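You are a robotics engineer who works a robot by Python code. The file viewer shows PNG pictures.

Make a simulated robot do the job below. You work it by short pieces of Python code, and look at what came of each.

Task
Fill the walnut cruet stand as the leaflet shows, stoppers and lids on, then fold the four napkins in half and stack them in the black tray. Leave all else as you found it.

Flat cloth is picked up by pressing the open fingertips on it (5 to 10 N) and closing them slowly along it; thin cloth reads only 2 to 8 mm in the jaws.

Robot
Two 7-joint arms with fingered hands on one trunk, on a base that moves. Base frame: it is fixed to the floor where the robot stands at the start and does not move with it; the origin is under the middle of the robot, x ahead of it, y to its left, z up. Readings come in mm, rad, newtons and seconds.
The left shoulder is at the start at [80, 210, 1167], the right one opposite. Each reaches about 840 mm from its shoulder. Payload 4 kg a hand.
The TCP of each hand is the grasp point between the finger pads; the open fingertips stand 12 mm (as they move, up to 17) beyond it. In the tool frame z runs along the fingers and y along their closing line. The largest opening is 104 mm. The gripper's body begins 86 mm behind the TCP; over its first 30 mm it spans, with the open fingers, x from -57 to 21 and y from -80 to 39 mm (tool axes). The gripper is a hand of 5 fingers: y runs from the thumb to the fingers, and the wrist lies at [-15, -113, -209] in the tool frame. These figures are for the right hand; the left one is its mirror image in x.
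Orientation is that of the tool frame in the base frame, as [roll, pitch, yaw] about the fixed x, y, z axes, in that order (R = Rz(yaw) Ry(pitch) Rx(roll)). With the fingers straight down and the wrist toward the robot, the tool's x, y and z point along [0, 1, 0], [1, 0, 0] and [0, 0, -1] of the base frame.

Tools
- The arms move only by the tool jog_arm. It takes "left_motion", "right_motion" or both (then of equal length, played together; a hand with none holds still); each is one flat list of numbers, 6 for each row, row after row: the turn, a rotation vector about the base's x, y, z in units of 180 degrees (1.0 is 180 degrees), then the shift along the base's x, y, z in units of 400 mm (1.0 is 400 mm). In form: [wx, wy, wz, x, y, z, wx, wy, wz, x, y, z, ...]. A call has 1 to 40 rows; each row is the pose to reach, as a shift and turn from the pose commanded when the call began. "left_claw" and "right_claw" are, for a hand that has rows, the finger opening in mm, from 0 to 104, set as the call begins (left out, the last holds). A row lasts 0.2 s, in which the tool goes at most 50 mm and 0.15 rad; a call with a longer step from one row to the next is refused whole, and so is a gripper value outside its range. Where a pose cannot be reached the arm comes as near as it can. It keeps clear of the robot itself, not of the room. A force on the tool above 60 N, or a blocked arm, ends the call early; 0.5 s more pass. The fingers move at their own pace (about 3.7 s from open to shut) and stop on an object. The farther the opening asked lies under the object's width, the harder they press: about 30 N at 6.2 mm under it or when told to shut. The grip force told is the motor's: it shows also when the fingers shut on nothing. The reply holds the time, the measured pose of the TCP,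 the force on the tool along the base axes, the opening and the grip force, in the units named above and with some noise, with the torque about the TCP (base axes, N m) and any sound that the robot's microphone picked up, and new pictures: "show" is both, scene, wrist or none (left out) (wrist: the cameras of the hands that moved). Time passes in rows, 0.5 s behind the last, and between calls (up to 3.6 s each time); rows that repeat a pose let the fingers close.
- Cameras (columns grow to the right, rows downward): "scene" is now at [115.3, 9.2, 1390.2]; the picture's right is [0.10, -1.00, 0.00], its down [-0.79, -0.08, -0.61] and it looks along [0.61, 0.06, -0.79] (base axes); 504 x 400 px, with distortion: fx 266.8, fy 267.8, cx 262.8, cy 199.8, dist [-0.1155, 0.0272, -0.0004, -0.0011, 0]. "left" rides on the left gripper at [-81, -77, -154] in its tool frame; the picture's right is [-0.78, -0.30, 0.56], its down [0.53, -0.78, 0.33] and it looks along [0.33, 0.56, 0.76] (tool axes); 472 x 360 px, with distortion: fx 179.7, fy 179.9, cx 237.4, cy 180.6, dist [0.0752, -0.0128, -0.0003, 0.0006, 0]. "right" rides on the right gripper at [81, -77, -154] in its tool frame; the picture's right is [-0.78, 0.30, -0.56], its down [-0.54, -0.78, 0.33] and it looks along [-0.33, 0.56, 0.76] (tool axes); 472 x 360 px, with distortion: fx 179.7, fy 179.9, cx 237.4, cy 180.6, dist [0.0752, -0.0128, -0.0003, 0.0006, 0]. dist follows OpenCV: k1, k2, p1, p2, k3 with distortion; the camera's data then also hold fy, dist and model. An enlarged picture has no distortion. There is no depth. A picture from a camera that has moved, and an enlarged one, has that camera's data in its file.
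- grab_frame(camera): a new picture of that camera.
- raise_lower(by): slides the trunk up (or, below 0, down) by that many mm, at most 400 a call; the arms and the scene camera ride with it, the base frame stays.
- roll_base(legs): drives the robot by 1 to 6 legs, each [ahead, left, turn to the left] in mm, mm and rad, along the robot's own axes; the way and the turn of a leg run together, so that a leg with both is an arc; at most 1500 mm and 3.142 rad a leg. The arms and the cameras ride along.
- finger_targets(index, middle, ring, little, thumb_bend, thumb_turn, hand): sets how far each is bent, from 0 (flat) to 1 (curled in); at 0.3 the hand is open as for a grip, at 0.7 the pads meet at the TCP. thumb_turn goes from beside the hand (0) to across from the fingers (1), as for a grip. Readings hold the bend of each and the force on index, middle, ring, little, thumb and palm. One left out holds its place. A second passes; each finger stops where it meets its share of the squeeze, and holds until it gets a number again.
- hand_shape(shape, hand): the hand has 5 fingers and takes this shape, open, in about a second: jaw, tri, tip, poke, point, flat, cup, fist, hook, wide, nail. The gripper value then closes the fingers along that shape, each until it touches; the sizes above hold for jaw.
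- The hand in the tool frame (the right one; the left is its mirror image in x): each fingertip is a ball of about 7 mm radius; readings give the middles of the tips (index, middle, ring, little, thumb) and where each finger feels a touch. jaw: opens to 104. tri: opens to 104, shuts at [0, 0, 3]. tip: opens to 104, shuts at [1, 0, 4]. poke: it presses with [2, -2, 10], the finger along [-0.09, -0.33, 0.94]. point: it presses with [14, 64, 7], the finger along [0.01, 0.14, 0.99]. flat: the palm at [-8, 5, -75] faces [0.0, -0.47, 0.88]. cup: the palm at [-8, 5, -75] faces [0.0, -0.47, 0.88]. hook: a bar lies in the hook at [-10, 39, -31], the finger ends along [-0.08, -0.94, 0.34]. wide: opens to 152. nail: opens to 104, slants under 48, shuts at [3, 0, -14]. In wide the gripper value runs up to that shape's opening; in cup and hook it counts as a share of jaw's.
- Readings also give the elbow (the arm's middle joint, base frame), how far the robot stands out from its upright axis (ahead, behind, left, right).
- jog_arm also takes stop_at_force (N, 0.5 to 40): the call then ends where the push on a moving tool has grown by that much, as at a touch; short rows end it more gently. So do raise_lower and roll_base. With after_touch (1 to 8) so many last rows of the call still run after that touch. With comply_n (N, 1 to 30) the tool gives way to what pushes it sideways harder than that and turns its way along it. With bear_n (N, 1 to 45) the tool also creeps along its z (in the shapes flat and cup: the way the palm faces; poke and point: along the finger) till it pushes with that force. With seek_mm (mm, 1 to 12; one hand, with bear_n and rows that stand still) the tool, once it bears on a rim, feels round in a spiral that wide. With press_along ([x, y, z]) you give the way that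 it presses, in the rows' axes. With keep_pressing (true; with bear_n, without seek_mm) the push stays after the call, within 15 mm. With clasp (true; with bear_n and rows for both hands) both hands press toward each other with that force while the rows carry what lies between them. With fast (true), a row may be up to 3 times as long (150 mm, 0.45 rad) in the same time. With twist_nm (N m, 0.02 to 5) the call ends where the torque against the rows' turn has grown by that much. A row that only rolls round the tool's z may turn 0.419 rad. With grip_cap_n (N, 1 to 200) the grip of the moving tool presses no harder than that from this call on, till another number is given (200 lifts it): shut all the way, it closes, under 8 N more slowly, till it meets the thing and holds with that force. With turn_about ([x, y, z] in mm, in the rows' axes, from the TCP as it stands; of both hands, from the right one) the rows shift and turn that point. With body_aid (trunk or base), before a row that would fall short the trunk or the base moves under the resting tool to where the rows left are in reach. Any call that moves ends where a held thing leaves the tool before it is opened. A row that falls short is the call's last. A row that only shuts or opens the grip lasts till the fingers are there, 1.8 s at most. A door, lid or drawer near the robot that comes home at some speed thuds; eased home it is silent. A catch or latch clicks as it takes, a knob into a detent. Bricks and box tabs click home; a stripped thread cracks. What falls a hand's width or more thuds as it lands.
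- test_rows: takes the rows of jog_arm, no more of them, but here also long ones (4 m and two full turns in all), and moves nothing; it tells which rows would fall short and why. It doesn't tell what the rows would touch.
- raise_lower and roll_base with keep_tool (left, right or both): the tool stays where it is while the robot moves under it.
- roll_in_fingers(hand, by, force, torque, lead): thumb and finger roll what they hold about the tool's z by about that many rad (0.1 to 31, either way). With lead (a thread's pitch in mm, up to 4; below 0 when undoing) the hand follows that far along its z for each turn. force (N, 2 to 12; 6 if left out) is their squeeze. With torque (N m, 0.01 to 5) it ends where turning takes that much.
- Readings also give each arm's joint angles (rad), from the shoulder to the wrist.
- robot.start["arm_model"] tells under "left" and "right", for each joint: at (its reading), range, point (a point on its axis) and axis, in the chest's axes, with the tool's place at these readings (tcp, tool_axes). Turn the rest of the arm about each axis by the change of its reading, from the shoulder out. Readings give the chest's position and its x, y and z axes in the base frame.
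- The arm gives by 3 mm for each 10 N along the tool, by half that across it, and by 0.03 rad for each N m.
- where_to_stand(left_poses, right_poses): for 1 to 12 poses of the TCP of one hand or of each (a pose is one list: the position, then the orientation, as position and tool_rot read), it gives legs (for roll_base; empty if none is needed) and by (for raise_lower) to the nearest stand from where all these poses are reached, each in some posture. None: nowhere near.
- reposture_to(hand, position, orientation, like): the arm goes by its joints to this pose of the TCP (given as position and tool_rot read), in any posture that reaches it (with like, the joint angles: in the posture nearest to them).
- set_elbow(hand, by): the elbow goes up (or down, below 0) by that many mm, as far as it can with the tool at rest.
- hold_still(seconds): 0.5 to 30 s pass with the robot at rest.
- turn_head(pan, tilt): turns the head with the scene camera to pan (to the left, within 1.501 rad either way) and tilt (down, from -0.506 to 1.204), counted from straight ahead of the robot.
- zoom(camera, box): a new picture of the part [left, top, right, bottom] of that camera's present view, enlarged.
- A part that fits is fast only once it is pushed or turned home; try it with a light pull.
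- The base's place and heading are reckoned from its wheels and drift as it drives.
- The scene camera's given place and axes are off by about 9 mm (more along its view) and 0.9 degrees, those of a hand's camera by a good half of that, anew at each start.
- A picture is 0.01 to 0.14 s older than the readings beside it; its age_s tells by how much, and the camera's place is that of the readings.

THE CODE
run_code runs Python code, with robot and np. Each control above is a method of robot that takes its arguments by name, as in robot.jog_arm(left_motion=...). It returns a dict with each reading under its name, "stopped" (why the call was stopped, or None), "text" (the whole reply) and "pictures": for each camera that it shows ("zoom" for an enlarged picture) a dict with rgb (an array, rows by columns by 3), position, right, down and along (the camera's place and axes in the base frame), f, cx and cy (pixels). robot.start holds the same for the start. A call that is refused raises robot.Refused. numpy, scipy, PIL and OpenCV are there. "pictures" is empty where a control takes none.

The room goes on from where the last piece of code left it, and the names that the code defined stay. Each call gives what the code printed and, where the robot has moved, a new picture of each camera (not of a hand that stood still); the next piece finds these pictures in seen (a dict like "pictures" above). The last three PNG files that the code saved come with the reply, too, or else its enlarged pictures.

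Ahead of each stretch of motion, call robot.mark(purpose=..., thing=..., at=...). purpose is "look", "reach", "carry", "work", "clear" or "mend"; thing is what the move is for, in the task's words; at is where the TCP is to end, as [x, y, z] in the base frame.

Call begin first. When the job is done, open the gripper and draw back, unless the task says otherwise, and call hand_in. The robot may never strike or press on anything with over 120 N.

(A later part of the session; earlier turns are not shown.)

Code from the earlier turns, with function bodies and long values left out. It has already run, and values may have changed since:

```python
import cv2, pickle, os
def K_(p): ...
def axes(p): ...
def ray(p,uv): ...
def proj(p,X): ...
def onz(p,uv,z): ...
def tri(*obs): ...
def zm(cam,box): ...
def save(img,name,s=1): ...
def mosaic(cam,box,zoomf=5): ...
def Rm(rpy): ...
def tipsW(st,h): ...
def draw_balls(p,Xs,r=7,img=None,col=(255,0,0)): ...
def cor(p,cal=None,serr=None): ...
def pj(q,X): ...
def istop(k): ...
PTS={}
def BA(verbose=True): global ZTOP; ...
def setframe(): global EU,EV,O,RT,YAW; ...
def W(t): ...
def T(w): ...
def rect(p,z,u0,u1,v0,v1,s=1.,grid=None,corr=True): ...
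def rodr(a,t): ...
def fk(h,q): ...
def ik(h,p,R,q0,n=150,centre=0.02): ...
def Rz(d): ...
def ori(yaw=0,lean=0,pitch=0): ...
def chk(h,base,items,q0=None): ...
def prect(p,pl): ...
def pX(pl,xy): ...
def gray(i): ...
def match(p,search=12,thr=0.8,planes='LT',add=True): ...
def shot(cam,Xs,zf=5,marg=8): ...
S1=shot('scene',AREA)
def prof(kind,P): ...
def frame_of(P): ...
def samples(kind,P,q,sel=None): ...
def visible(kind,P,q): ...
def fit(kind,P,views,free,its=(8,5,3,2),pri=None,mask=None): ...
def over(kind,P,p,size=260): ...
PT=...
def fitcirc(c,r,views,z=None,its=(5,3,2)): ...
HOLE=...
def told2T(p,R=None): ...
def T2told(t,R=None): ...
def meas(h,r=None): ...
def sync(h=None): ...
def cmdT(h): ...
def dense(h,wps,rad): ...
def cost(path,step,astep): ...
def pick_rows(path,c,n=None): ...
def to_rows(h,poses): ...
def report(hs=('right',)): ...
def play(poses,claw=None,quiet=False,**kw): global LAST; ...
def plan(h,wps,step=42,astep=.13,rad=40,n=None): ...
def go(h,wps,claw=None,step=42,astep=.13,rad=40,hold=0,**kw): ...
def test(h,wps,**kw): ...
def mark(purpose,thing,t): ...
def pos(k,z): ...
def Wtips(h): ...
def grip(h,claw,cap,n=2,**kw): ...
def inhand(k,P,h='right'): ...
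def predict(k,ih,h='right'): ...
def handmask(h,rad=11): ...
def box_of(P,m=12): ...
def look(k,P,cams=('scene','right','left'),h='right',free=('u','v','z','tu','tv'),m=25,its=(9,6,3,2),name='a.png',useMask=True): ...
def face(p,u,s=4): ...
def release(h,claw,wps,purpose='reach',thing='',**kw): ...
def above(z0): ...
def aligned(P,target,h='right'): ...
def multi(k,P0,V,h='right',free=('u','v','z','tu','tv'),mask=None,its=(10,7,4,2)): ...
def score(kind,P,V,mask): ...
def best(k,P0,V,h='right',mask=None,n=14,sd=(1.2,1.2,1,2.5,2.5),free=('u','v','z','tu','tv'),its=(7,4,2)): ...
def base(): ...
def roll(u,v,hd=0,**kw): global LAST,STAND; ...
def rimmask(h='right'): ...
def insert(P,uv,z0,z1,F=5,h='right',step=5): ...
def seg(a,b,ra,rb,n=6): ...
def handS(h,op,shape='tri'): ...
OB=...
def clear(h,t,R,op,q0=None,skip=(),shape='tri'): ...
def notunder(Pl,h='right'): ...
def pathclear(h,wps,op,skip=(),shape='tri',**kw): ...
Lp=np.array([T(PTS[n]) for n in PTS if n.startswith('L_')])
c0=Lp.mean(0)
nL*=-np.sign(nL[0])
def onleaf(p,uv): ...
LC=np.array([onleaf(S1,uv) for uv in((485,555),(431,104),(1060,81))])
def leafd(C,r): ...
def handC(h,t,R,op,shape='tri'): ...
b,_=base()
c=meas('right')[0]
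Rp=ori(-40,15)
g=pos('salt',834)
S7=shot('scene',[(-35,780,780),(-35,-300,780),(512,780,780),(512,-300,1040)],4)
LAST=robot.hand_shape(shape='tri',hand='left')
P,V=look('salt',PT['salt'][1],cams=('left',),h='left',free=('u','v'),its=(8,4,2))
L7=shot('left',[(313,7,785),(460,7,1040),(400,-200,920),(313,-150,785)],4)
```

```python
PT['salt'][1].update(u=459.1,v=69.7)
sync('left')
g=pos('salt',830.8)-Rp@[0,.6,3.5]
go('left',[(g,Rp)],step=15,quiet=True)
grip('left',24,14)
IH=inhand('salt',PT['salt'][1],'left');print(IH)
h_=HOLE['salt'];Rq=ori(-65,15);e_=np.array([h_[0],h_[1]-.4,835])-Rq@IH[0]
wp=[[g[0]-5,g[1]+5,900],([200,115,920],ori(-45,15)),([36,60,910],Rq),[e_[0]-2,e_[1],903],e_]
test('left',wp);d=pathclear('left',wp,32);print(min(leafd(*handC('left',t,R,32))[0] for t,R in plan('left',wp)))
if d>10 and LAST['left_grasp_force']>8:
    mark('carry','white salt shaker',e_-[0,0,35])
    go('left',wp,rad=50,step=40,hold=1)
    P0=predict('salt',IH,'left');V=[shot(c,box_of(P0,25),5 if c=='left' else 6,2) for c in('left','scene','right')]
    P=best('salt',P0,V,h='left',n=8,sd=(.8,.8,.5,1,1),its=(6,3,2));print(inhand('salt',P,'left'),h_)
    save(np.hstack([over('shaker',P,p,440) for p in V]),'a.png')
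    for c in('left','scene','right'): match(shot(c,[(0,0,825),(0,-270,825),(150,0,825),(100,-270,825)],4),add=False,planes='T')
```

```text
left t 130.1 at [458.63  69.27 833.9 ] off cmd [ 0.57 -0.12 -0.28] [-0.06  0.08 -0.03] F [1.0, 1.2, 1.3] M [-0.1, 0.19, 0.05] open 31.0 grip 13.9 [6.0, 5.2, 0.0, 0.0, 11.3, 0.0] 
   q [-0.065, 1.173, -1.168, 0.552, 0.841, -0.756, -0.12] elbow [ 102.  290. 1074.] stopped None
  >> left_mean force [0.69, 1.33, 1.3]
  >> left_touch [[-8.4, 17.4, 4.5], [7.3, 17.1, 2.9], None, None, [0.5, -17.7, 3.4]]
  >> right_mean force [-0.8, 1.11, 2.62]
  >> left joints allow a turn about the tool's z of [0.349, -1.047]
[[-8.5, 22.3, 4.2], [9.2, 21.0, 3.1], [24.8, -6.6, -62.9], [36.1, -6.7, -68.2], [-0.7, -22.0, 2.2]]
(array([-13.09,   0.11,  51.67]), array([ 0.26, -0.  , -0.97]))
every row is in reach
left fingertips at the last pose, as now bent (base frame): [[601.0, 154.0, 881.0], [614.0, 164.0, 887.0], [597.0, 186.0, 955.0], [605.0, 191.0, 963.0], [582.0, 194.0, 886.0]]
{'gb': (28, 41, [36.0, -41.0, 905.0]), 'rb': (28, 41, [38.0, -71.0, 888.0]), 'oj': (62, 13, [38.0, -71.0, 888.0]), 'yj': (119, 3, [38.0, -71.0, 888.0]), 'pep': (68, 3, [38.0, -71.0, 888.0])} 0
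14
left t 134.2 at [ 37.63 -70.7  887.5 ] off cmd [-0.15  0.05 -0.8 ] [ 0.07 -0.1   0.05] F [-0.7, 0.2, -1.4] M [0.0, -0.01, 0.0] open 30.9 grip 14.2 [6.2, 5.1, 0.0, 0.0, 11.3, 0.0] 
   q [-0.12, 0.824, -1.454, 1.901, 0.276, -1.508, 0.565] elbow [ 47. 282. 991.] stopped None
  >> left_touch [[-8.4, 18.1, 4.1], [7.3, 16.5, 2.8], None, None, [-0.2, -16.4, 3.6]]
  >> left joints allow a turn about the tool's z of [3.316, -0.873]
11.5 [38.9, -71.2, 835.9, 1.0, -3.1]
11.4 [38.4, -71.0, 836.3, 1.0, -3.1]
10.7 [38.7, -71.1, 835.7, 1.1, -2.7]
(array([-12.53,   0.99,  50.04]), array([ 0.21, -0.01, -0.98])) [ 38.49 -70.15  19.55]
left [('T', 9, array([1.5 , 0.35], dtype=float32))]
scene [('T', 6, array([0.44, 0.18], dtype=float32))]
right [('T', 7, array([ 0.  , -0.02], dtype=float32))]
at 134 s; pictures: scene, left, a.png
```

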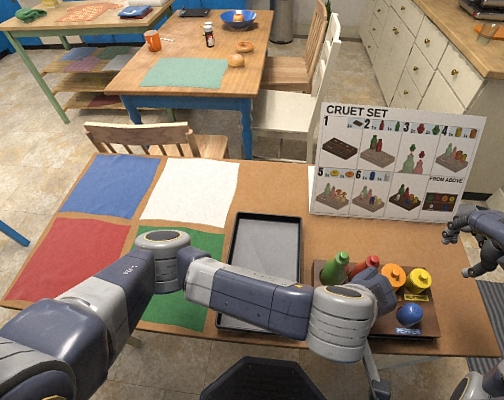

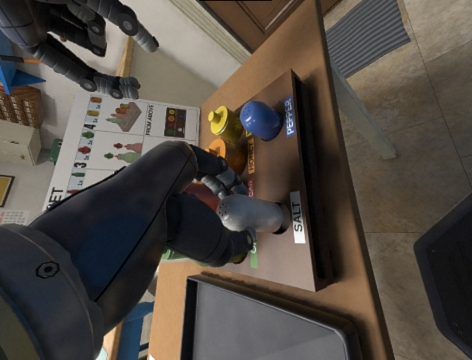

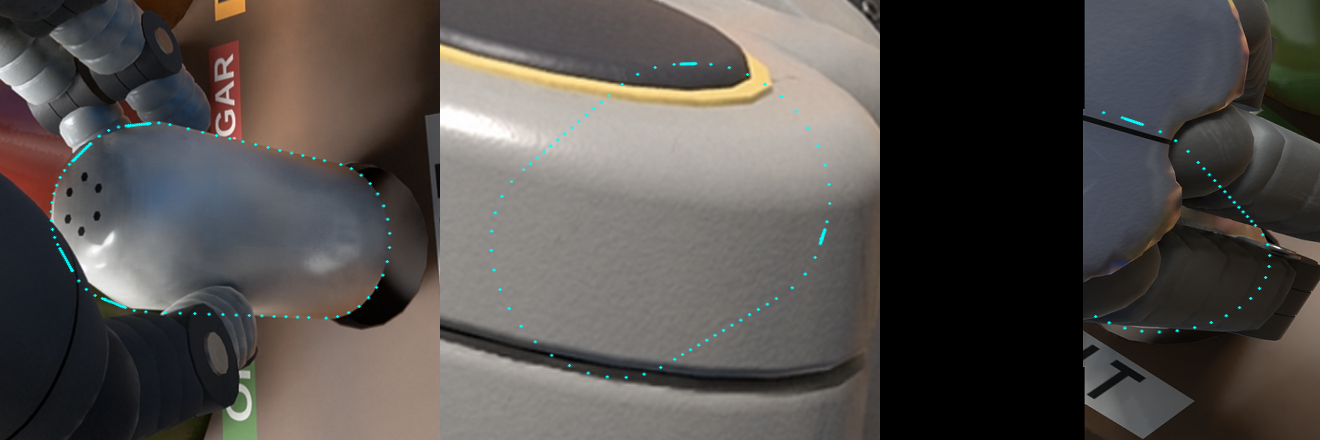

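```python
print(P0)
Q=dict(P0);Q=best('salt',Q,V[:1],h='left',n=8,free=('u','v','tu','tv'),sd=(.8,.8,0,1,1),its=(6,3,2))
save(over('shaker',Q,V[0],500),'a.png')
S8=shot('scene',[(-35,780,780),(-35,30,780),(512,780,780),(512,30,780)],4)
save(rect(S8,780.8,-50,530,0,790,1.6,50),'b.png')
ih=inhand('salt',Q,'left');print(ih)
Q2=dict(Q);Q2['tu']*=.5;Q2['tv']*=.5
insert(Q2,(38.2,-71.5),830,796,h='left')
print(predict('salt',ih,'left'))
```

```text
{'u': np.float64(38.43249307212029), 'v': np.float64(-70.42532200134983), 'z': np.float64(834.2029561122757), 'r': 17.903204954617628, 'h1': 59.025860278384705, 'h': 74.66405387570599, 'rn': 9.667081251288357, 'tu': np.float64(0.09700818180360254), 'tv': np.float64(-0.2076391921847559)}
19.4 [39.8, -71.2, np.float64(834.2), 1.6, -1.8]
19.2 [39.7, -71.1, np.float64(834.2), 1.7, -1.7]
19.2 [39.7, -71.2, np.float64(834.2), 1.6, -1.8]
(array([-12.25,   1.35,  51.9 ]), array([ 0.22,  0.01, -0.98]))
left t 136.8 at [ 37.04 -70.   853.1 ] off cmd [-0.03  0.33  2.99] [-0.01 -0.16  0.05] F [-0.4, 1.1, 0.1] M [-0.06, 0.0, 0.11] open 30.9 grip 13.8 [6.1, 5.7, 0.0, 0.0, 11.9, 0.0] 
   q [-0.052, 0.756, -1.543, 1.857, 0.211, -1.395, 0.574] elbow [ 34. 298. 978.] stopped stopped in row 10 (left hand): the force on the tool changed by as much as was asked; the commanded pose now lies on the row's line, as far along as the tool got
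  >> left_touch [[-8.6, 16.8, 3.5], [6.9, 17.1, 3.4], None, None, [-0.1, -17.2, 2.7]]
  >> left joints allow a turn about the tool's z of [3.491, -1.571]
  >> stopped in row 10 (left hand) the force on the tool changed by as much as was asked; the commanded pose now lies on the row's line, as far along as the tool got
{'u': np.float64(38.36907841976851), 'v': np.float64(-71.29815849425123), 'z': np.float64(799.7911221125094), 'r': 17.903204954617628, 'h1': 59.025860278384705, 'h': 74.66405387570599, 'rn': 9.667081251288357, 'tu': np.float64(0.7241261996351741), 'tv': np.float64(-0.9540540263478416)}
at 137 s; pictures: scene, left, a.png, b.png
```

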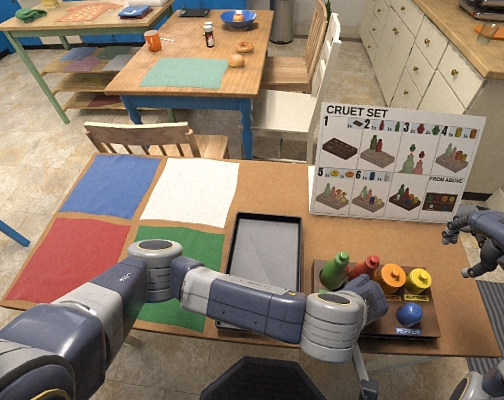

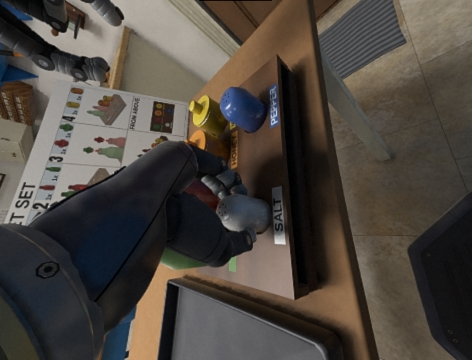

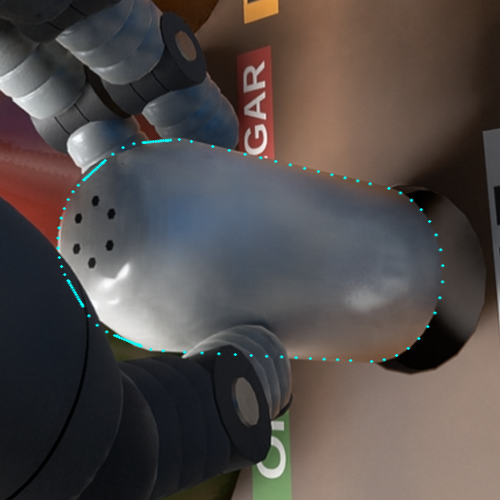

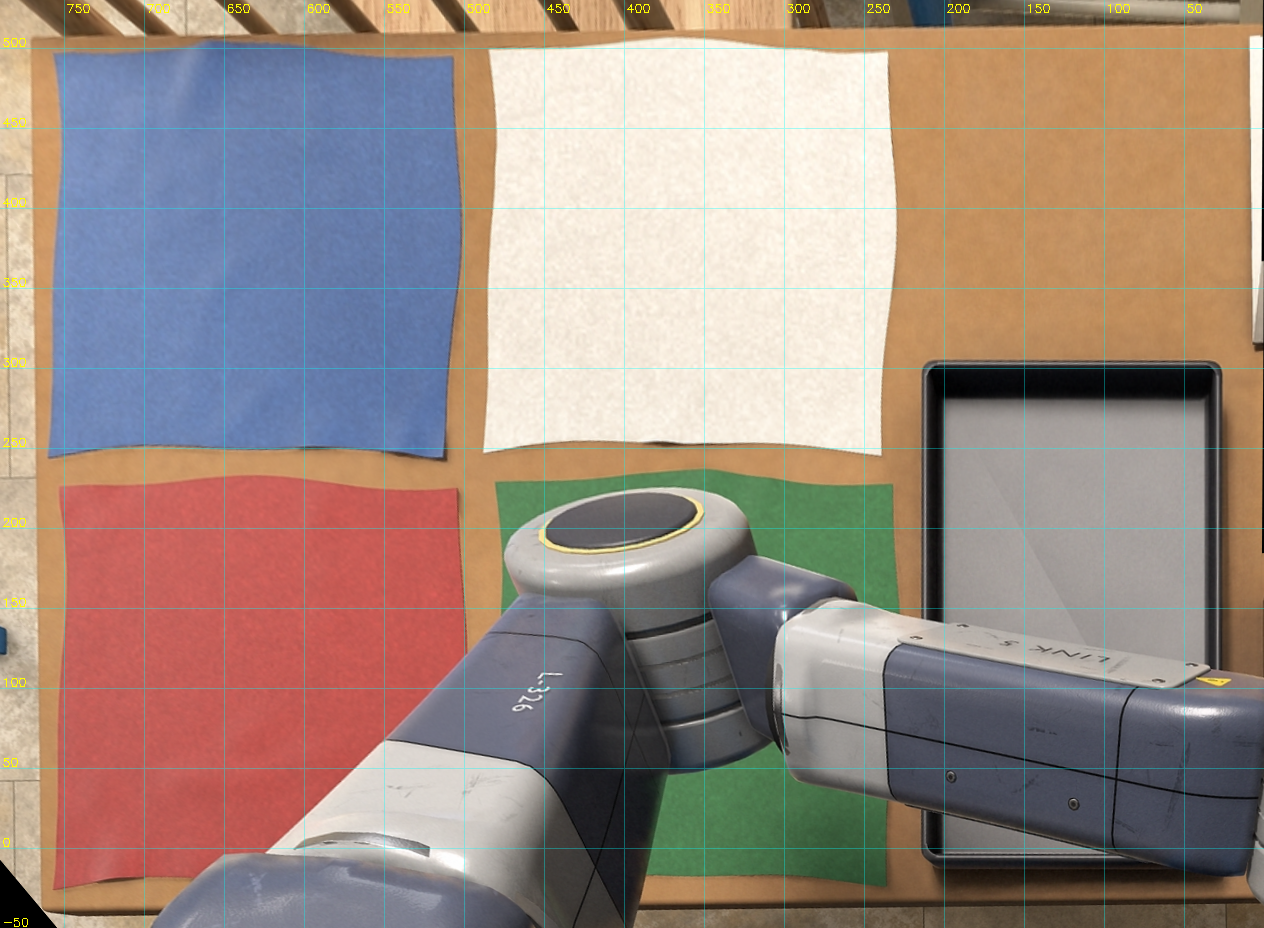

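```python
OB['salt']=[(38.4,-71,18,800,875)]
c=meas('left')[0]
mark('clear','white salt shaker',[c[0]-5,c[1]+10,940])
play({'left':[(cmdT('left')[0]+[0,0,1],cmdT('left')[1])]},46,quiet=True)
go('left',[[c[0]-2,c[1],905],[c[0]-5,c[1]+10,940]],rad=15,step=30)
def RL(l): return ori(-90,l)
def RR(l): return ori(90,-l)
def seq(uf,un,v,l):
    L_=[('pinch',(uf,v,791),RL(l)),('lift',(uf,v,940),RL(l)),('over',(233,50,940),RL(l)),('down',(233,160,797),RL(l))]
    R_=[('pinch',(un,v,791),RR(l)),('lift',(un,v,940),RR(l)),('over',(45,50,940),RR(l)),('down',(45,160,797),RR(l))]
    return L_,R_
for b in((-280,400,0,1197),):
    for nm,a in(('green',(203,15,358,0)),('red',(201,13,631,0))):
        L_,R_=seq(*a);print(nm,b);chk('left',b,L_,LAST['left_joint angles']);chk('right',b,R_,LAST['right_joint angles'])
```

```text
left t 139.0 at [ 31.72 -60.49 940.1 ] off cmd [-0.31 -0.5   0.1 ] [-0.1  -0.05 -0.03] F [0.5, 1.9, -1.1] M [-0.24, 0.02, -0.25] open 46.6 grip 0.2 [0.0, 0.0, 0.0, 0.0, 0.0, 0.0] 
   q [-0.157, 0.906, -1.328, 2.002, 0.393, -1.649, 0.564] elbow [  62.  271. 1008.] stopped None
  >> left joints allow a turn about the tool's z of [3.665, -0.698]
green (-280, 400, 0, 1197)
pinch    err   0.0 0.00 q [ 0.27  0.87 -1.23  1.13  1.32 -1.11 -0.95] elbow [  9. 687. 999.] reach 485
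lift     err   0.0 0.00 q [ 0.33  1.22 -1.3   1.34  1.56 -1.22 -0.68] elbow [  56.  718. 1091.] reach 445
over     err 171.0 0.43 q [-0.91  1.62 -0.79  0.06  1.41 -1.02 -1.15] elbow [  -7.  381. 1199.] reach 598
down     err   0.0 0.00 q [-0.58  1.17 -0.68  0.19  1.24 -0.96 -1.13] elbow [  30.  472. 1066.] reach 594
pinch    err   0.0 0.00 q [-0.08 -0.08 -0.14  1.93  0.62 -1.66 -1.23] elbow [-247.  183.  900.] reach 310
lift     err   0.0 0.00 q [ 0.89  1.16 -1.59  2.17  1.43 -1.17 -0.34] elbow [ -45.  -38. 1079.] reach 244
over     err   0.0 0.00 q [ 1.62  1.41 -1.61  1.69  2.05 -1.51 -1.52] elbow [-238. -106. 1150.] reach 367
down     err   0.0 0.00 q [ 1.51  1.1  -1.94  1.75  1.68 -1.14 -1.4 ] elbow [-205.  -82. 1067.] reach 354
red (-280, 400, 0, 1197)
pinch    err   0.0 0.00 q [ 0.94  0.98 -1.44  1.15  1.63 -1.34 -1.49] elbow [ -73.  821. 1029.] reach 482
lift     err   0.0 0.00 q [ 0.99  1.3  -1.42  1.35  1.89 -1.45 -1.25] elbow [ -59.  861. 1116.] reach 443
over     err 170.7 0.43 q [-0.91  1.62 -0.83  0.06  1.45 -1.03 -1.15] elbow [  -7.  380. 1198.] reach 598
down     err   0.0 0.00 q [-0.58  1.17 -0.69  0.19  1.25 -0.96 -1.13] elbow [  31.  472. 1066.] reach 594
pinch    err   0.0 0.00 q [-0.28  0.7  -1.15  1.33  0.77 -1.01 -0.23] elbow [-18. 223. 962.] reach 447
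lift     err   0.0 0.00 q [-0.21  1.19 -1.34  1.53  1.12 -1.13  0.1 ] elbow [  72.  228. 1082.] reach 404
over     err   0.0 0.00 q [ 1.62  1.41 -1.61  1.69  2.05 -1.51 -1.52] elbow [-238. -106. 1150.] reach 367
down     err   0.0 0.00 q [ 1.51  1.1  -1.94  1.75  1.68 -1.14 -1.4 ] elbow [-205.  -82. 1067.] reach 354
at 139 s; pictures: scene, left
```

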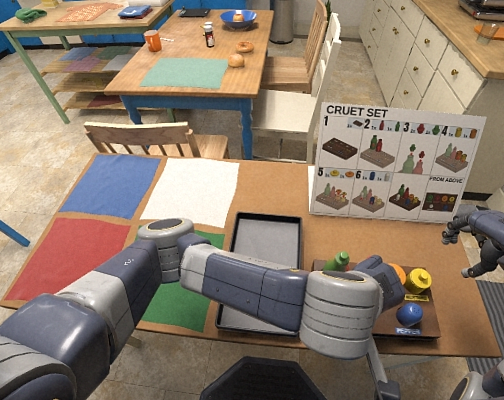

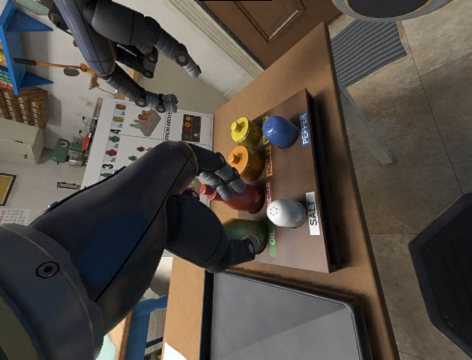

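```python
b=(-275,290,0,1197)
for nm,a in(('green',(203,15,358,0)),('red',(201,13,631,0))):
    L_,R_=seq(*a);print(nm,b);chk('left',b,L_,LAST['left_joint angles']);chk('right',b,R_,LAST['right_joint angles'])
mark('reach','green napkin',meas('left')[0]+[-25,211,0])
roll(-275,290)
S9=shot('scene',[(-10,30,780),(-10,-300,780),(460,7,1040),(467,-412,1040)],4)
R9=shot('right',[(0,0,825),(0,-270,825),(150,0,825),(320,0,790),(450,0,1000),(450,-300,1000)],4)
L9=shot('left',[(0,0,825),(0,-270,825),(150,0,825),(150,-270,825)],5)
for p in(S9,R9,L9): match(p,search=16)
sol=BA();setframe();print(base(),meas('left')[0],meas('right')[0])
save(S9['rgb'],'a.png');save(R9['rgb'],'b.png')
```

```text
green (-275, 290, 0, 1197)
pinch    err   0.0 0.00 q [ 0.63  0.87 -1.36  1.26  1.42 -1.2  -1.12] elbow [ -26.  647. 1000.] reach 461
lift     err   0.0 0.00 q [ 0.65  1.23 -1.36  1.46  1.69 -1.29 -0.85] elbow [  14.  686. 1095.] reach 419
over     err   0.0 0.00 q [-0.39  1.31 -0.99  0.61  1.37 -1.17 -0.75] elbow [  74.  406. 1110.] reach 560
down     err   0.0 0.00 q [-0.1   0.96 -1.02  0.82  1.29 -1.07 -0.96] elbow [  43.  493. 1017.] reach 535
pinch    err   0.0 0.00 q [ 0.64  0.35 -1.53  1.79  0.73 -1.26 -0.61] elbow [-126.    2.  915.] reach 343
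lift     err   0.0 0.00 q [ 0.4   1.16 -1.51  2.02  1.22 -1.15 -0.01] elbow [  47.  -47. 1076.] reach 285
over     err   0.0 0.00 q [ 1.51  1.31 -1.6   1.97  1.91 -1.37 -1.15] elbow [-200. -212. 1120.] reach 298
down     err   0.0 0.00 q [ 1.35  0.88 -1.93  1.88  1.36 -1.12 -1.03] elbow [-163. -156. 1012.] reach 322
red (-275, 290, 0, 1197)
pinch    err   0.0 0.00 q [ 1.03  1.07 -1.45  0.92  1.75 -1.46 -1.77] elbow [ -80.  735. 1053.] reach 520
lift     err   0.0 0.00 q [ 1.11  1.38 -1.46  1.14  1.99 -1.58 -1.54] elbow [ -83.  771. 1138.] reach 483
over     err   0.0 0.00 q [-0.39  1.31 -1.    0.61  1.38 -1.16 -0.74] elbow [  75.  406. 1111.] reach 560
down     err   0.0 0.00 q [-0.1   0.96 -1.02  0.82  1.3  -1.06 -0.96] elbow [  43.  493. 1017.] reach 535
pinch    err   0.0 0.00 q [-0.71  0.93 -1.02  0.84  0.89 -0.85 -0.22] elbow [  -8.  219. 1011.] reach 531
lift     err   0.0 0.00 q [-0.61  1.22 -1.15  1.07  1.06 -1.1  -0.01] elbow [  42.  224. 1087.] reach 495
over     err   0.0 0.00 q [ 1.51  1.31 -1.6   1.97  1.91 -1.37 -1.15] elbow [-200. -212. 1120.] reach 298
down     err   0.0 0.00 q [ 1.35  0.88 -1.93  1.88  1.36 -1.12 -1.03] elbow [-163. -156. 1012.] reach 322
None (array([-274.4 ,  293.57, 1196.8 ]), np.float64(-0.08119593934150066))
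scene [('L', 28, array([8.46, 2.54], dtype=float32)), ('T', 12, array([1.91, 0.82], dtype=float32))]
right [('L', 15, array([ 7.09, -0.8 ], dtype=float32)), ('T', 15, array([1.89, 0.75], dtype=float32))]
left [('T', 11, array([3.85, 1.13], dtype=float32))]
scene [-4.83 -4.46 19.67  0.29  0.36  0.24] sd [0.36 0.46 0.62 0.02 0.02 0.01]
left [-2.33  1.22  4.5   0.12  0.06  0.38] sd [0.42 0.23 0.56 0.03 0.03 0.02]
right [ 4.56  7.45  1.17 -0.5  -0.42 -0.05] sd [0.31 0.24 0.59 0.02 0.02 0.02]
ztop 825.58 sd 0.65 stands {1: array([-0.53,  0.24,  0.1 ]), 2: array([0.28, 1.58, 0.21]), 3: array([0.66, 2.74, 0.31])}
scene 50 rms px 0.72; right 50 rms px 0.67; left 65 rms px 0.99; scene 45 rms px 0.14; scene 59 rms px 0.13; right 41 rms px 0.27; left 46 rms px 0.18; scene 39 rms px 0.26; right 33 rms px 0.34; left 18 rms px 0.33; scene 61 rms px 0.17; right 20 rms px 0.21; right 36 rms px 0.17; scene 32 rms px 0.12; scene 40 rms px 0.2; right 30 rms px 0.25; left 11 rms px 0.21; 
(array([-273.35,  294.19, 1196.8 ]), np.float64(-0.013478878256681426)) [  8.57 156.49 939.7 ] [ 86.5  -25.14 984.1 ]
at 141 s; pictures: scene, right, left, a.png, b.png
```

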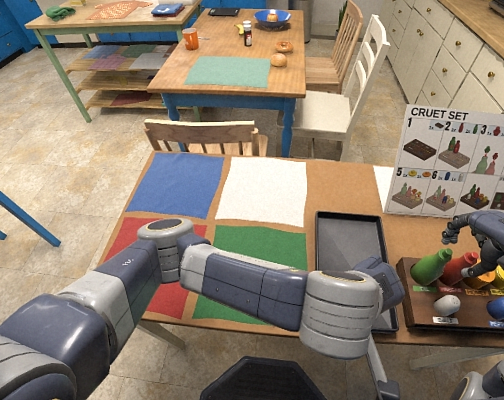

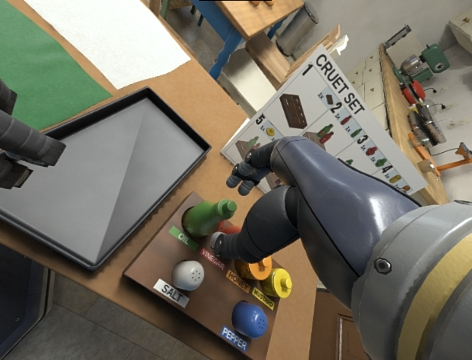

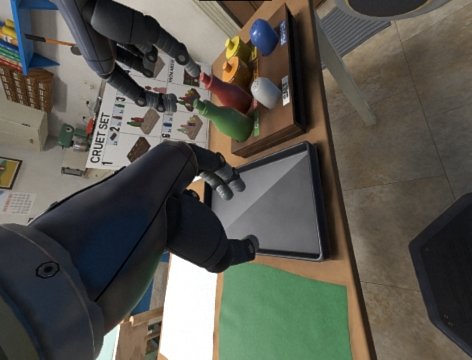

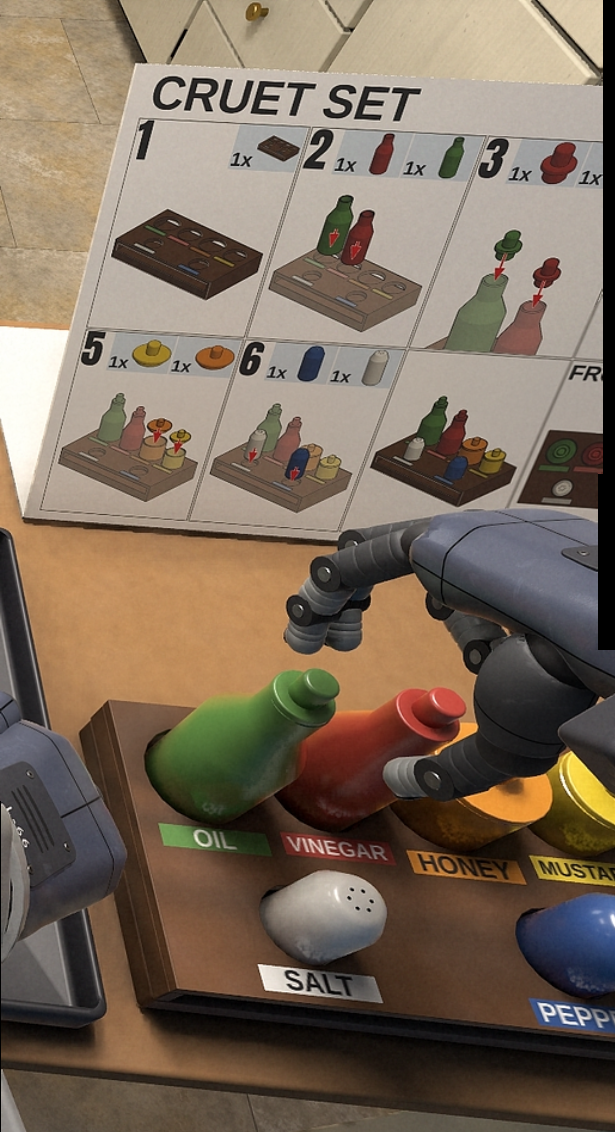

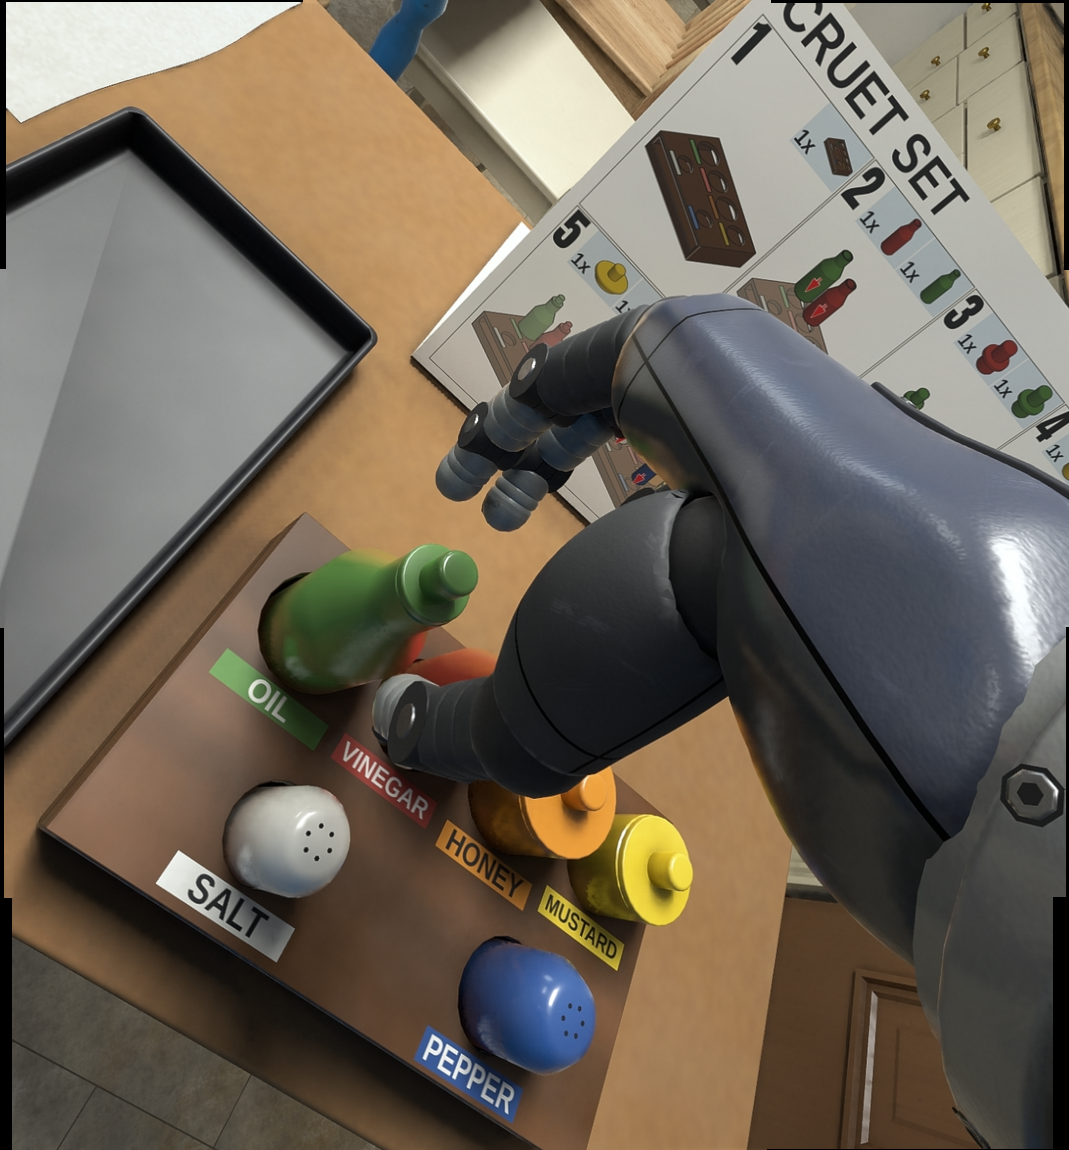

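```python
def outline(p,col,box,z=781.3,s=2.):
    im=rect(p,z,*box,s);hsv=cv2.cvtColor(cv2.GaussianBlur(im,(0,0),1),cv2.COLOR_RGB2HSV).astype(int);H_,S_,V_=hsv[...,0],hsv[...,1],hsv[...,2]
    m={'green':(H_>45)&(H_<90)&(S_>70),'red':((H_<6)|(H_>170))&(S_>90),'blue':(H_>100)&(H_<125)&(S_>70)&(V_>90),'white':(S_<45)&(V_>185)}[col]
    m=cv2.morphologyEx(m.astype(np.uint8),cv2.MORPH_OPEN,np.ones((3,3)));n,lab,st_,_=cv2.connectedComponentsWithStats(m);m=lab==1+st_[1:,4].argmax()
    return m,im,(lambda y,x:(box[1]-y/s,box[3]-x/s))
def napkin(p,col,box):
    m,im,f=outline(p,col,box);ys,xs=np.nonzero(m);U,Vv=f(ys,xs)
    cs=[(U[i],Vv[i]) for i in((U+Vv).argmax(),(U-Vv).argmax(),(-U+Vv).argmax(),(-U-Vv).argmax())];print(col,'corners',np.array(cs).ravel(),'area',m.sum()/4)
    for u in np.linspace(U.min()+18,U.max()-18,6):
        k=np.abs(U-u)<1;print('  u',round(u),'v',Vv[k].min(),Vv[k].max(),'mid',(Vv[k].min()+Vv[k].max())/2)
    vm=np.mean([c[1] for c in cs]);k=np.abs(Vv-vm)<2;print('  mid line',vm,U[k].min(),U[k].max())
napkin(S7,'green',(-45,243,215,497))
def both(wl,wr,step=40,astep=.13,rad=40,n=None):
    pl,pr=dense('left',wl,rad),dense('right',wr,rad);cl,cr=cost(pl,step,astep),cost(pr,step,astep)
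    n=n or max(len(pick_rows(pl,cl)),len(pick_rows(pr,cr)));return {'left':pick_rows(pl,cl,n),'right':pick_rows(pr,cr,n)}
def check2(ps,op=40,obst=True):
    b,hd=base();q={h:LAST[h+'_joint angles'] for h in ps};dm=[];ob={}
    for i in range(len(ps['left'])):
        Sx={}
        for h in ps:
            t,R=ps[h][i];C,r=handC(h,t,R,op);q[h],e,ea,Pj=ik(h,Rz(-hd)@(t-b),Rz(-hd)@R,q[h],n=50);Pj=Pj@Rz(hd).T+b
            A=np.array(seg(Pj[3],Pj[5],58,48,12));C=np.vstack([C,A[:,:3]]);r=np.r_[r,A[:,3]];Sx[h]=(C,r)
            for k,cy in OB.items():
                d=np.min([np.hypot(np.maximum(np.hypot(C[:,0]-u,C[:,1]-v)-rr,0),np.maximum(np.maximum(C[:,2]-z1,z0-C[:,2]),0))-r for u,v,rr,z0,z1 in cy]);ob[k]=min(ob.get(k,999),int(d))
            ob['leaf']=min(ob.get('leaf',999),leafd(C,r)[0])
        D=np.linalg.norm(Sx['left'][0][:,None]-Sx['right'][0][None],axis=2)-Sx['left'][1][:,None]-Sx['right'][1][None];dm.append(int(D.min()))
    print('hand-hand',dm,'\nroom',ob)
    print(robot.test_rows(left_motion=to_rows('left',ps['left']),right_motion=to_rows('right',ps['right']))['text'].split('left fingertips')[0])
uf,un,vf,vn=203,16,358,361
ps=both([([uf-10,vf-30,900],RL(0)),[uf,vf,810]],[([70,70,985],ori(35)),([un,vn-40,900],RR(0)),[un,vn,810]])
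print(len(ps['left']));check2(ps)
```

```text
green corners [228.  479.5 226.5 233.5 -21.5 484.5 -22.5 237. ] area 59600.0
  u -5 v 237.5 483.0 mid 360.25
  u 40 v 235.5 481.5 mid 358.5
  u 84 v 230.0 481.5 mid 355.75
  u 129 v 228.0 478.0 mid 353.0
  u 173 v 231.0 475.5 mid 353.25
  u 218 v 233.5 479.0 mid 356.25
  mid line 358.625 -17.0 235.5
15
hand-hand [96, 98, 75, 49, 34, 21, 25, 35, 47, 71, 68, 59, 58, 60, 61] 
room {'gb': 33, 'rb': 87, 'oj': 137, 'yj': 177, 'pep': 122, 'salt': 61, 'leaf': 259}
every row is in reach
at 141 s; pictures: scene
```

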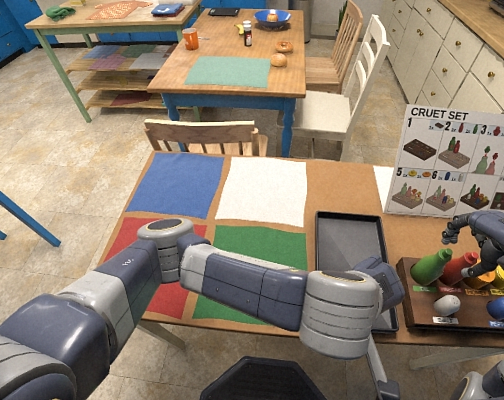

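```python
uf,un,vf,vn=203,16,356,359.5
mark('reach','green napkin',[uf,vf,792])
LAST=robot.hand_shape(shape='tip',hand='left');LAST=robot.hand_shape(shape='tip',hand='right');print(LAST['left_fingertips'],LAST['right_fingertips']);sync()
pl=plan('left',[([uf-10,vf-30,900],RL(0)),[uf,vf,806]],n=14);pr=plan('right',[([60,60,985],ori(35)),([un,vn-40,900],RR(0)),[un,vn,806]],n=16,step=44,astep=.14)
ps={'left':pl+[pl[-1]]*3,'right':pr+[pr[-1]]};check2(ps)
play(ps,claw=40);print(LAST['left_fingertips'],LAST['right_fingertips'])
```

```text
[[0.3, 54.4, 4.2], [9.0, -4.6, -46.9], [25.2, -7.9, -56.1], [36.2, -8.2, -62.2], [0.6, -59.5, 2.0]] [[1.2, 57.5, 2.4], [-10.4, -3.1, -45.0], [-25.0, -6.9, -54.7], [-37.7, -7.8, -61.5], [0.6, -58.7, 1.9]]
hand-hand [98, 104, 87, 68, 60, 53, 57, 70, 77, 86, 88, 72, 59, 56, 58, 61, 61] 
room {'gb': 32, 'rb': 85, 'oj': 136, 'yj': 177, 'pep': 120, 'salt': 61, 'leaf': 261}
every row is in reach

left t 147.7 at [202.66 356.42 805.4 ] off cmd [-0.34  0.42 -0.6 ] [-0.02 -0.23 -0.1 ] F [2.4, 1.0, -0.2] M [-0.2, 0.26, -0.04] open 40.3 grip 0.0 [0.1, 0.0, 0.1, 0.1, 0.1, 0.0] 
   q [0.604, 0.82, -1.26, 1.316, 1.326, -1.274, -1.075] elbow [-29. 643. 988.] stopped None
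right t 147.7 at [ 15.21 361.05 806.1 ] off cmd [-0.79  1.55  0.1 ] [-0.09 -0.11 -0.3 ] F [0.0, 0.1, 0.7] M [0.04, -0.13, -0.04] open 41.2 grip 0.1 [0.0, 0.0, 0.1, 0.0, 0.0, 0.0] 
   q [0.641, 0.452, -1.593, 1.848, 0.768, -1.239, -0.51] elbow [-102.   -9.  928.] stopped None
  >> left joints allow a turn about the tool's z of [2.094, -2.793]
  >> right joints allow a turn about the tool's z of [4.189, -3.142]
[[0.3, 26.8, 4.6], [9.0, -4.6, -46.9], [24.3, -6.7, -55.4], [37.0, -7.5, -62.0], [-0.4, -26.9, 1.8]] [[-0.3, 26.8, 3.7], [-8.1, -3.8, -47.4], [-25.0, -6.9, -54.7], [-37.7, -7.8, -61.5], [0.2, -28.1, 2.3]]
at 148 s; pictures: scene, right, left
```

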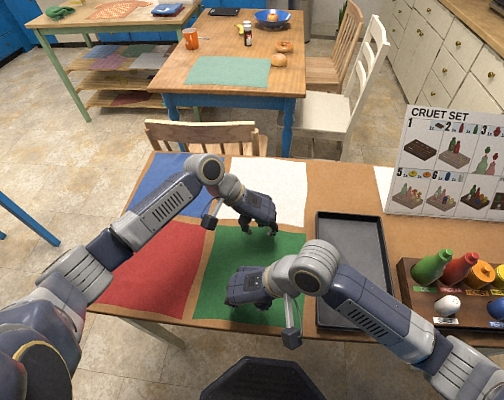

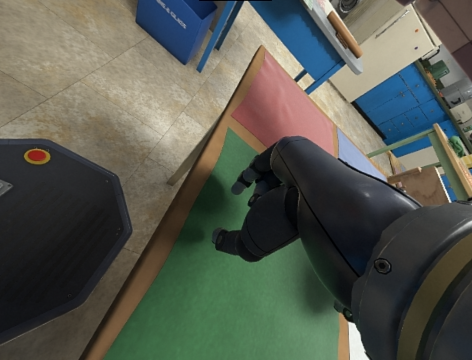

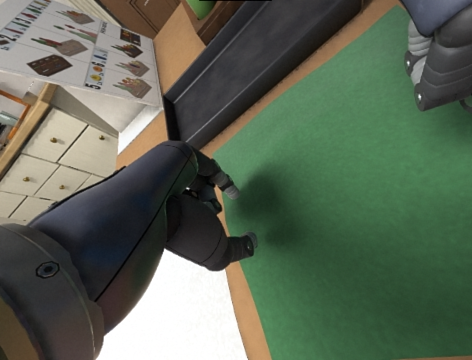

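```python
sync()
mark('work','green napkin',[uf,vf,792])
def press(tl,tr,Rl,Rr,n=7,F=7,**kw):
    zl,zr=cmdT('left')[0][2],cmdT('right')[0][2]
    r=play({'left':[(np.r_[tl,zl-4],Rl)]*n,'right':[(np.r_[tr,zr-4],Rr)]*n},bear_n=F,press_along=[0,0,-1],**kw);return r
press([uf,vf],[un,vn],RL(0),RR(0));print(LAST['left_fingertips'],LAST['right_fingertips'])
```

```text
left t 149.8 at [203.37 355.19 791.8 ] off cmd [ 0.37 -0.81 -9.6 ] [0.02 0.29 0.01] F [0.2, 1.4, 5.4] M [-0.04, 0.0, 0.13] open 39.9 grip 0.1 [0.1, 0.1, 0.0, 0.1, 0.1, 0.0] 
   q [0.586, 0.805, -1.258, 1.274, 1.323, -1.257, -1.103] elbow [-30. 639. 985.] stopped None
right t 149.8 at [ 16.48 358.91 793.6 ] off cmd [ 0.48 -0.59 -8.5 ] [-0.09 -0.11  0.22] F [-0.1, -0.9, 2.1] M [0.04, -0.05, 0.02] open 41.2 grip 0.0 [0.0, 0.0, 0.0, 0.0, 0.0, 0.1] 
   q [0.672, 0.442, -1.621, 1.815, 0.775, -1.211, -0.553] elbow [-107.  -11.  927.] stopped None
  >> left_mean force [0.58, 0.74, 4.54]
  >> right_mean force [-0.22, 0.01, 1.89]
  >> left joints allow a turn about the tool's z of [2.094, -2.793]
  >> right joints allow a turn about the tool's z of [4.189, -3.142]
[[0.3, 26.8, 4.6], [9.0, -4.6, -46.9], [24.3, -6.7, -55.4], [37.0, -7.5, -62.0], [0.0, -28.1, 2.8]] [[-0.3, 26.8, 3.7], [-8.1, -3.8, -47.4], [-25.0, -6.9, -54.7], [-37.7, -7.8, -61.5], [0.2, -28.1, 2.3]]
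at 150 s; pictures: scene, right, left
```

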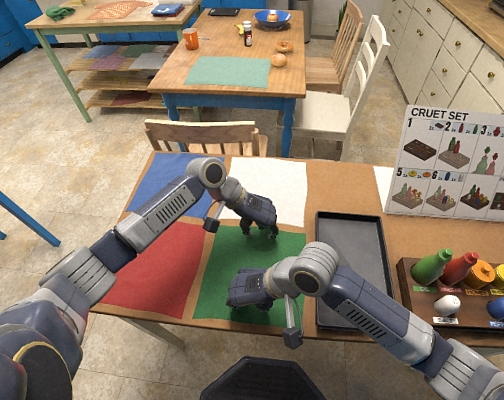

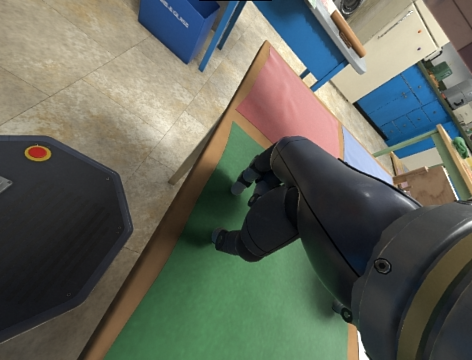

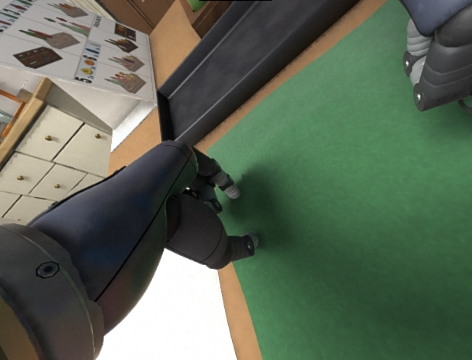

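```python
def still(n,claw=None,hs=('left','right'),**kw): return play({h:[cmdT(h)]*n for h in hs},claw,**kw)
still(5,bear_n=7,press_along=[0,0,-1]);print(LAST['left_fingertips'],LAST['right_fingertips'])
def tipview(name='a.png',m=45):
    ims=[]
    for h in('left','right'):
        t=meas(h)[0];p=shot(h,[t+[a,b,c] for a in(-m,m) for b in(-m,m) for c in(-12,10)],4,2);im=p['rgb'];ims.append(cv2.resize(im,(int(im.shape[1]*620/im.shape[0]),620)))
    im=np.hstack(ims);save((255*(im/255.)**.7).astype(np.uint8),name)
tipview()
```

```text
left t 151.5 at [203.23 354.91 791.6 ] off cmd [-0.15 -0.28 -0.2 ] [-0.11  0.   -0.11] F [-0.3, 0.5, 6.5] M [-0.14, -0.03, 0.1] open 40.7 grip 0.1 [0.3, 0.0, 0.1, 0.0, 0.2, 0.0] 
   q [0.586, 0.803, -1.257, 1.269, 1.326, -1.257, -1.108] elbow [-30. 639. 985.] stopped None
right t 151.5 at [ 15.76 358.83 792.7 ] off cmd [-0.72 -0.08 -0.9 ] [0.18 0.   0.  ] F [0.2, 2.2, 8.7] M [-0.63, -0.07, 0.02] open 34.9 grip 0.1 [1.0, 0.1, 0.0, 0.1, 0.3, 0.0] 
   q [0.682, 0.438, -1.628, 1.813, 0.777, -1.204, -0.559] elbow [-109.  -11.  926.] stopped None
  >> left_mean force [0.12, 0.69, 6.34]
  >> left_touch [[-3.5, 28.6, 12.3], None, None, None, None]
  >> right_mean force [-0.54, 1.39, 6.4]
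  >> right_touch [[2.7, 29.8, 13.1], None, None, None, [3.5, -31.4, 13.0]]
  >> left joints allow a turn about the tool's z of [2.094, -2.793]
  >> right joints allow a turn about the tool's z of [4.189, -3.142]
[[0.3, 26.8, 4.6], [9.0, -4.6, -46.9], [24.3, -6.7, -55.4], [37.0, -7.5, -62.0], [0.0, -28.1, 2.8]] [[0.4, 26.8, 5.5], [-8.1, -3.8, -47.4], [-25.0, -6.9, -54.7], [-37.7, -7.8, -61.5], [-0.2, -26.7, 4.1]]
at 152 s; pictures: scene, right, a.png
```

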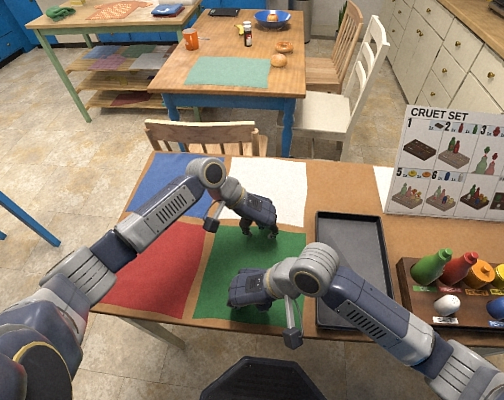

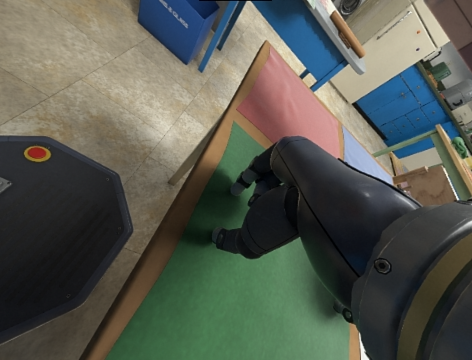

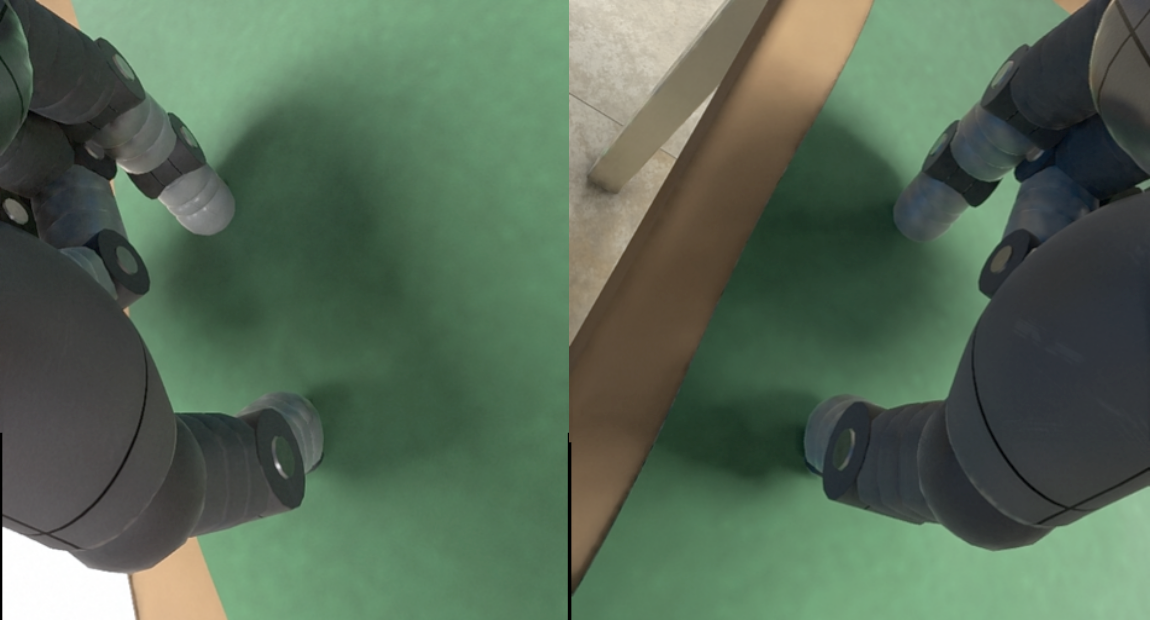

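```python
still(10,claw=0,bear_n=7,press_along=[0,0,-1],grip_cap_n=15);print(LAST['left_fingertips'],LAST['right_fingertips'])
tipview()
def top(name='b.png',box=(-50,520,0,780),z=781,s=1.6,zf=4):
    p=shot('scene',[(box[0],box[2],z),(box[0],box[3],z),(box[1],box[2],z),(box[1],box[3],z)],zf);save(rect(p,z,*box,s,50),name);return p
p=top(box=(-50,260,200,520),s=2.4)
```

```text
left t 156.1 at [204.11 354.16 791.4 ] off cmd [ 0.89 -0.75 -0.2 ] [-0.4  -0.17  0.29] F [3.2, -0.9, 7.4] M [-0.34, 0.11, 0.03] open 3.7 grip 14.9 [1.8, 0.1, 0.1, 0.0, 0.0, 0.0] 
   q [0.59, 0.798, -1.255, 1.272, 1.325, -1.251, -1.11] elbow [-31. 639. 983.] stopped None
right t 156.1 at [ 16.22 357.94 792.2 ] off cmd [ 0.46 -0.89 -0.5 ] [-0.11 -0.   -0.  ] F [0.7, -0.4, 7.0] M [-0.4, 0.17, 0.05] open 0.0 grip 14.9 [0.0, 0.0, 0.0, 0.1, 0.1, 0.1] 
   q [0.682, 0.438, -1.63, 1.813, 0.775, -1.206, -0.559] elbow [-109.  -11.  926.] stopped None
  >> left_mean force [3.26, -1.01, 6.81]
  >> left_touch [[-8.0, 11.9, 11.8], None, None, None, None]
  >> right_mean force [0.66, -0.5, 7.17]
  >> left joints allow a turn about the tool's z of [2.094, -2.793]
  >> right joints allow a turn about the tool's z of [4.189, -3.142]
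[[-5.3, 10.9, 3.4], [8.9, -2.3, -58.8], [24.9, -3.6, -65.5], [37.4, -4.8, -71.5], [-2.3, -1.2, 1.7]] [[2.4, -1.2, 3.1], [-9.5, -2.1, -59.1], [-24.3, -4.4, -65.4], [-36.7, -6.3, -70.0], [-0.1, -13.9, 3.2]]
at 156 s; pictures: scene, right, left, a.png, b.png
```

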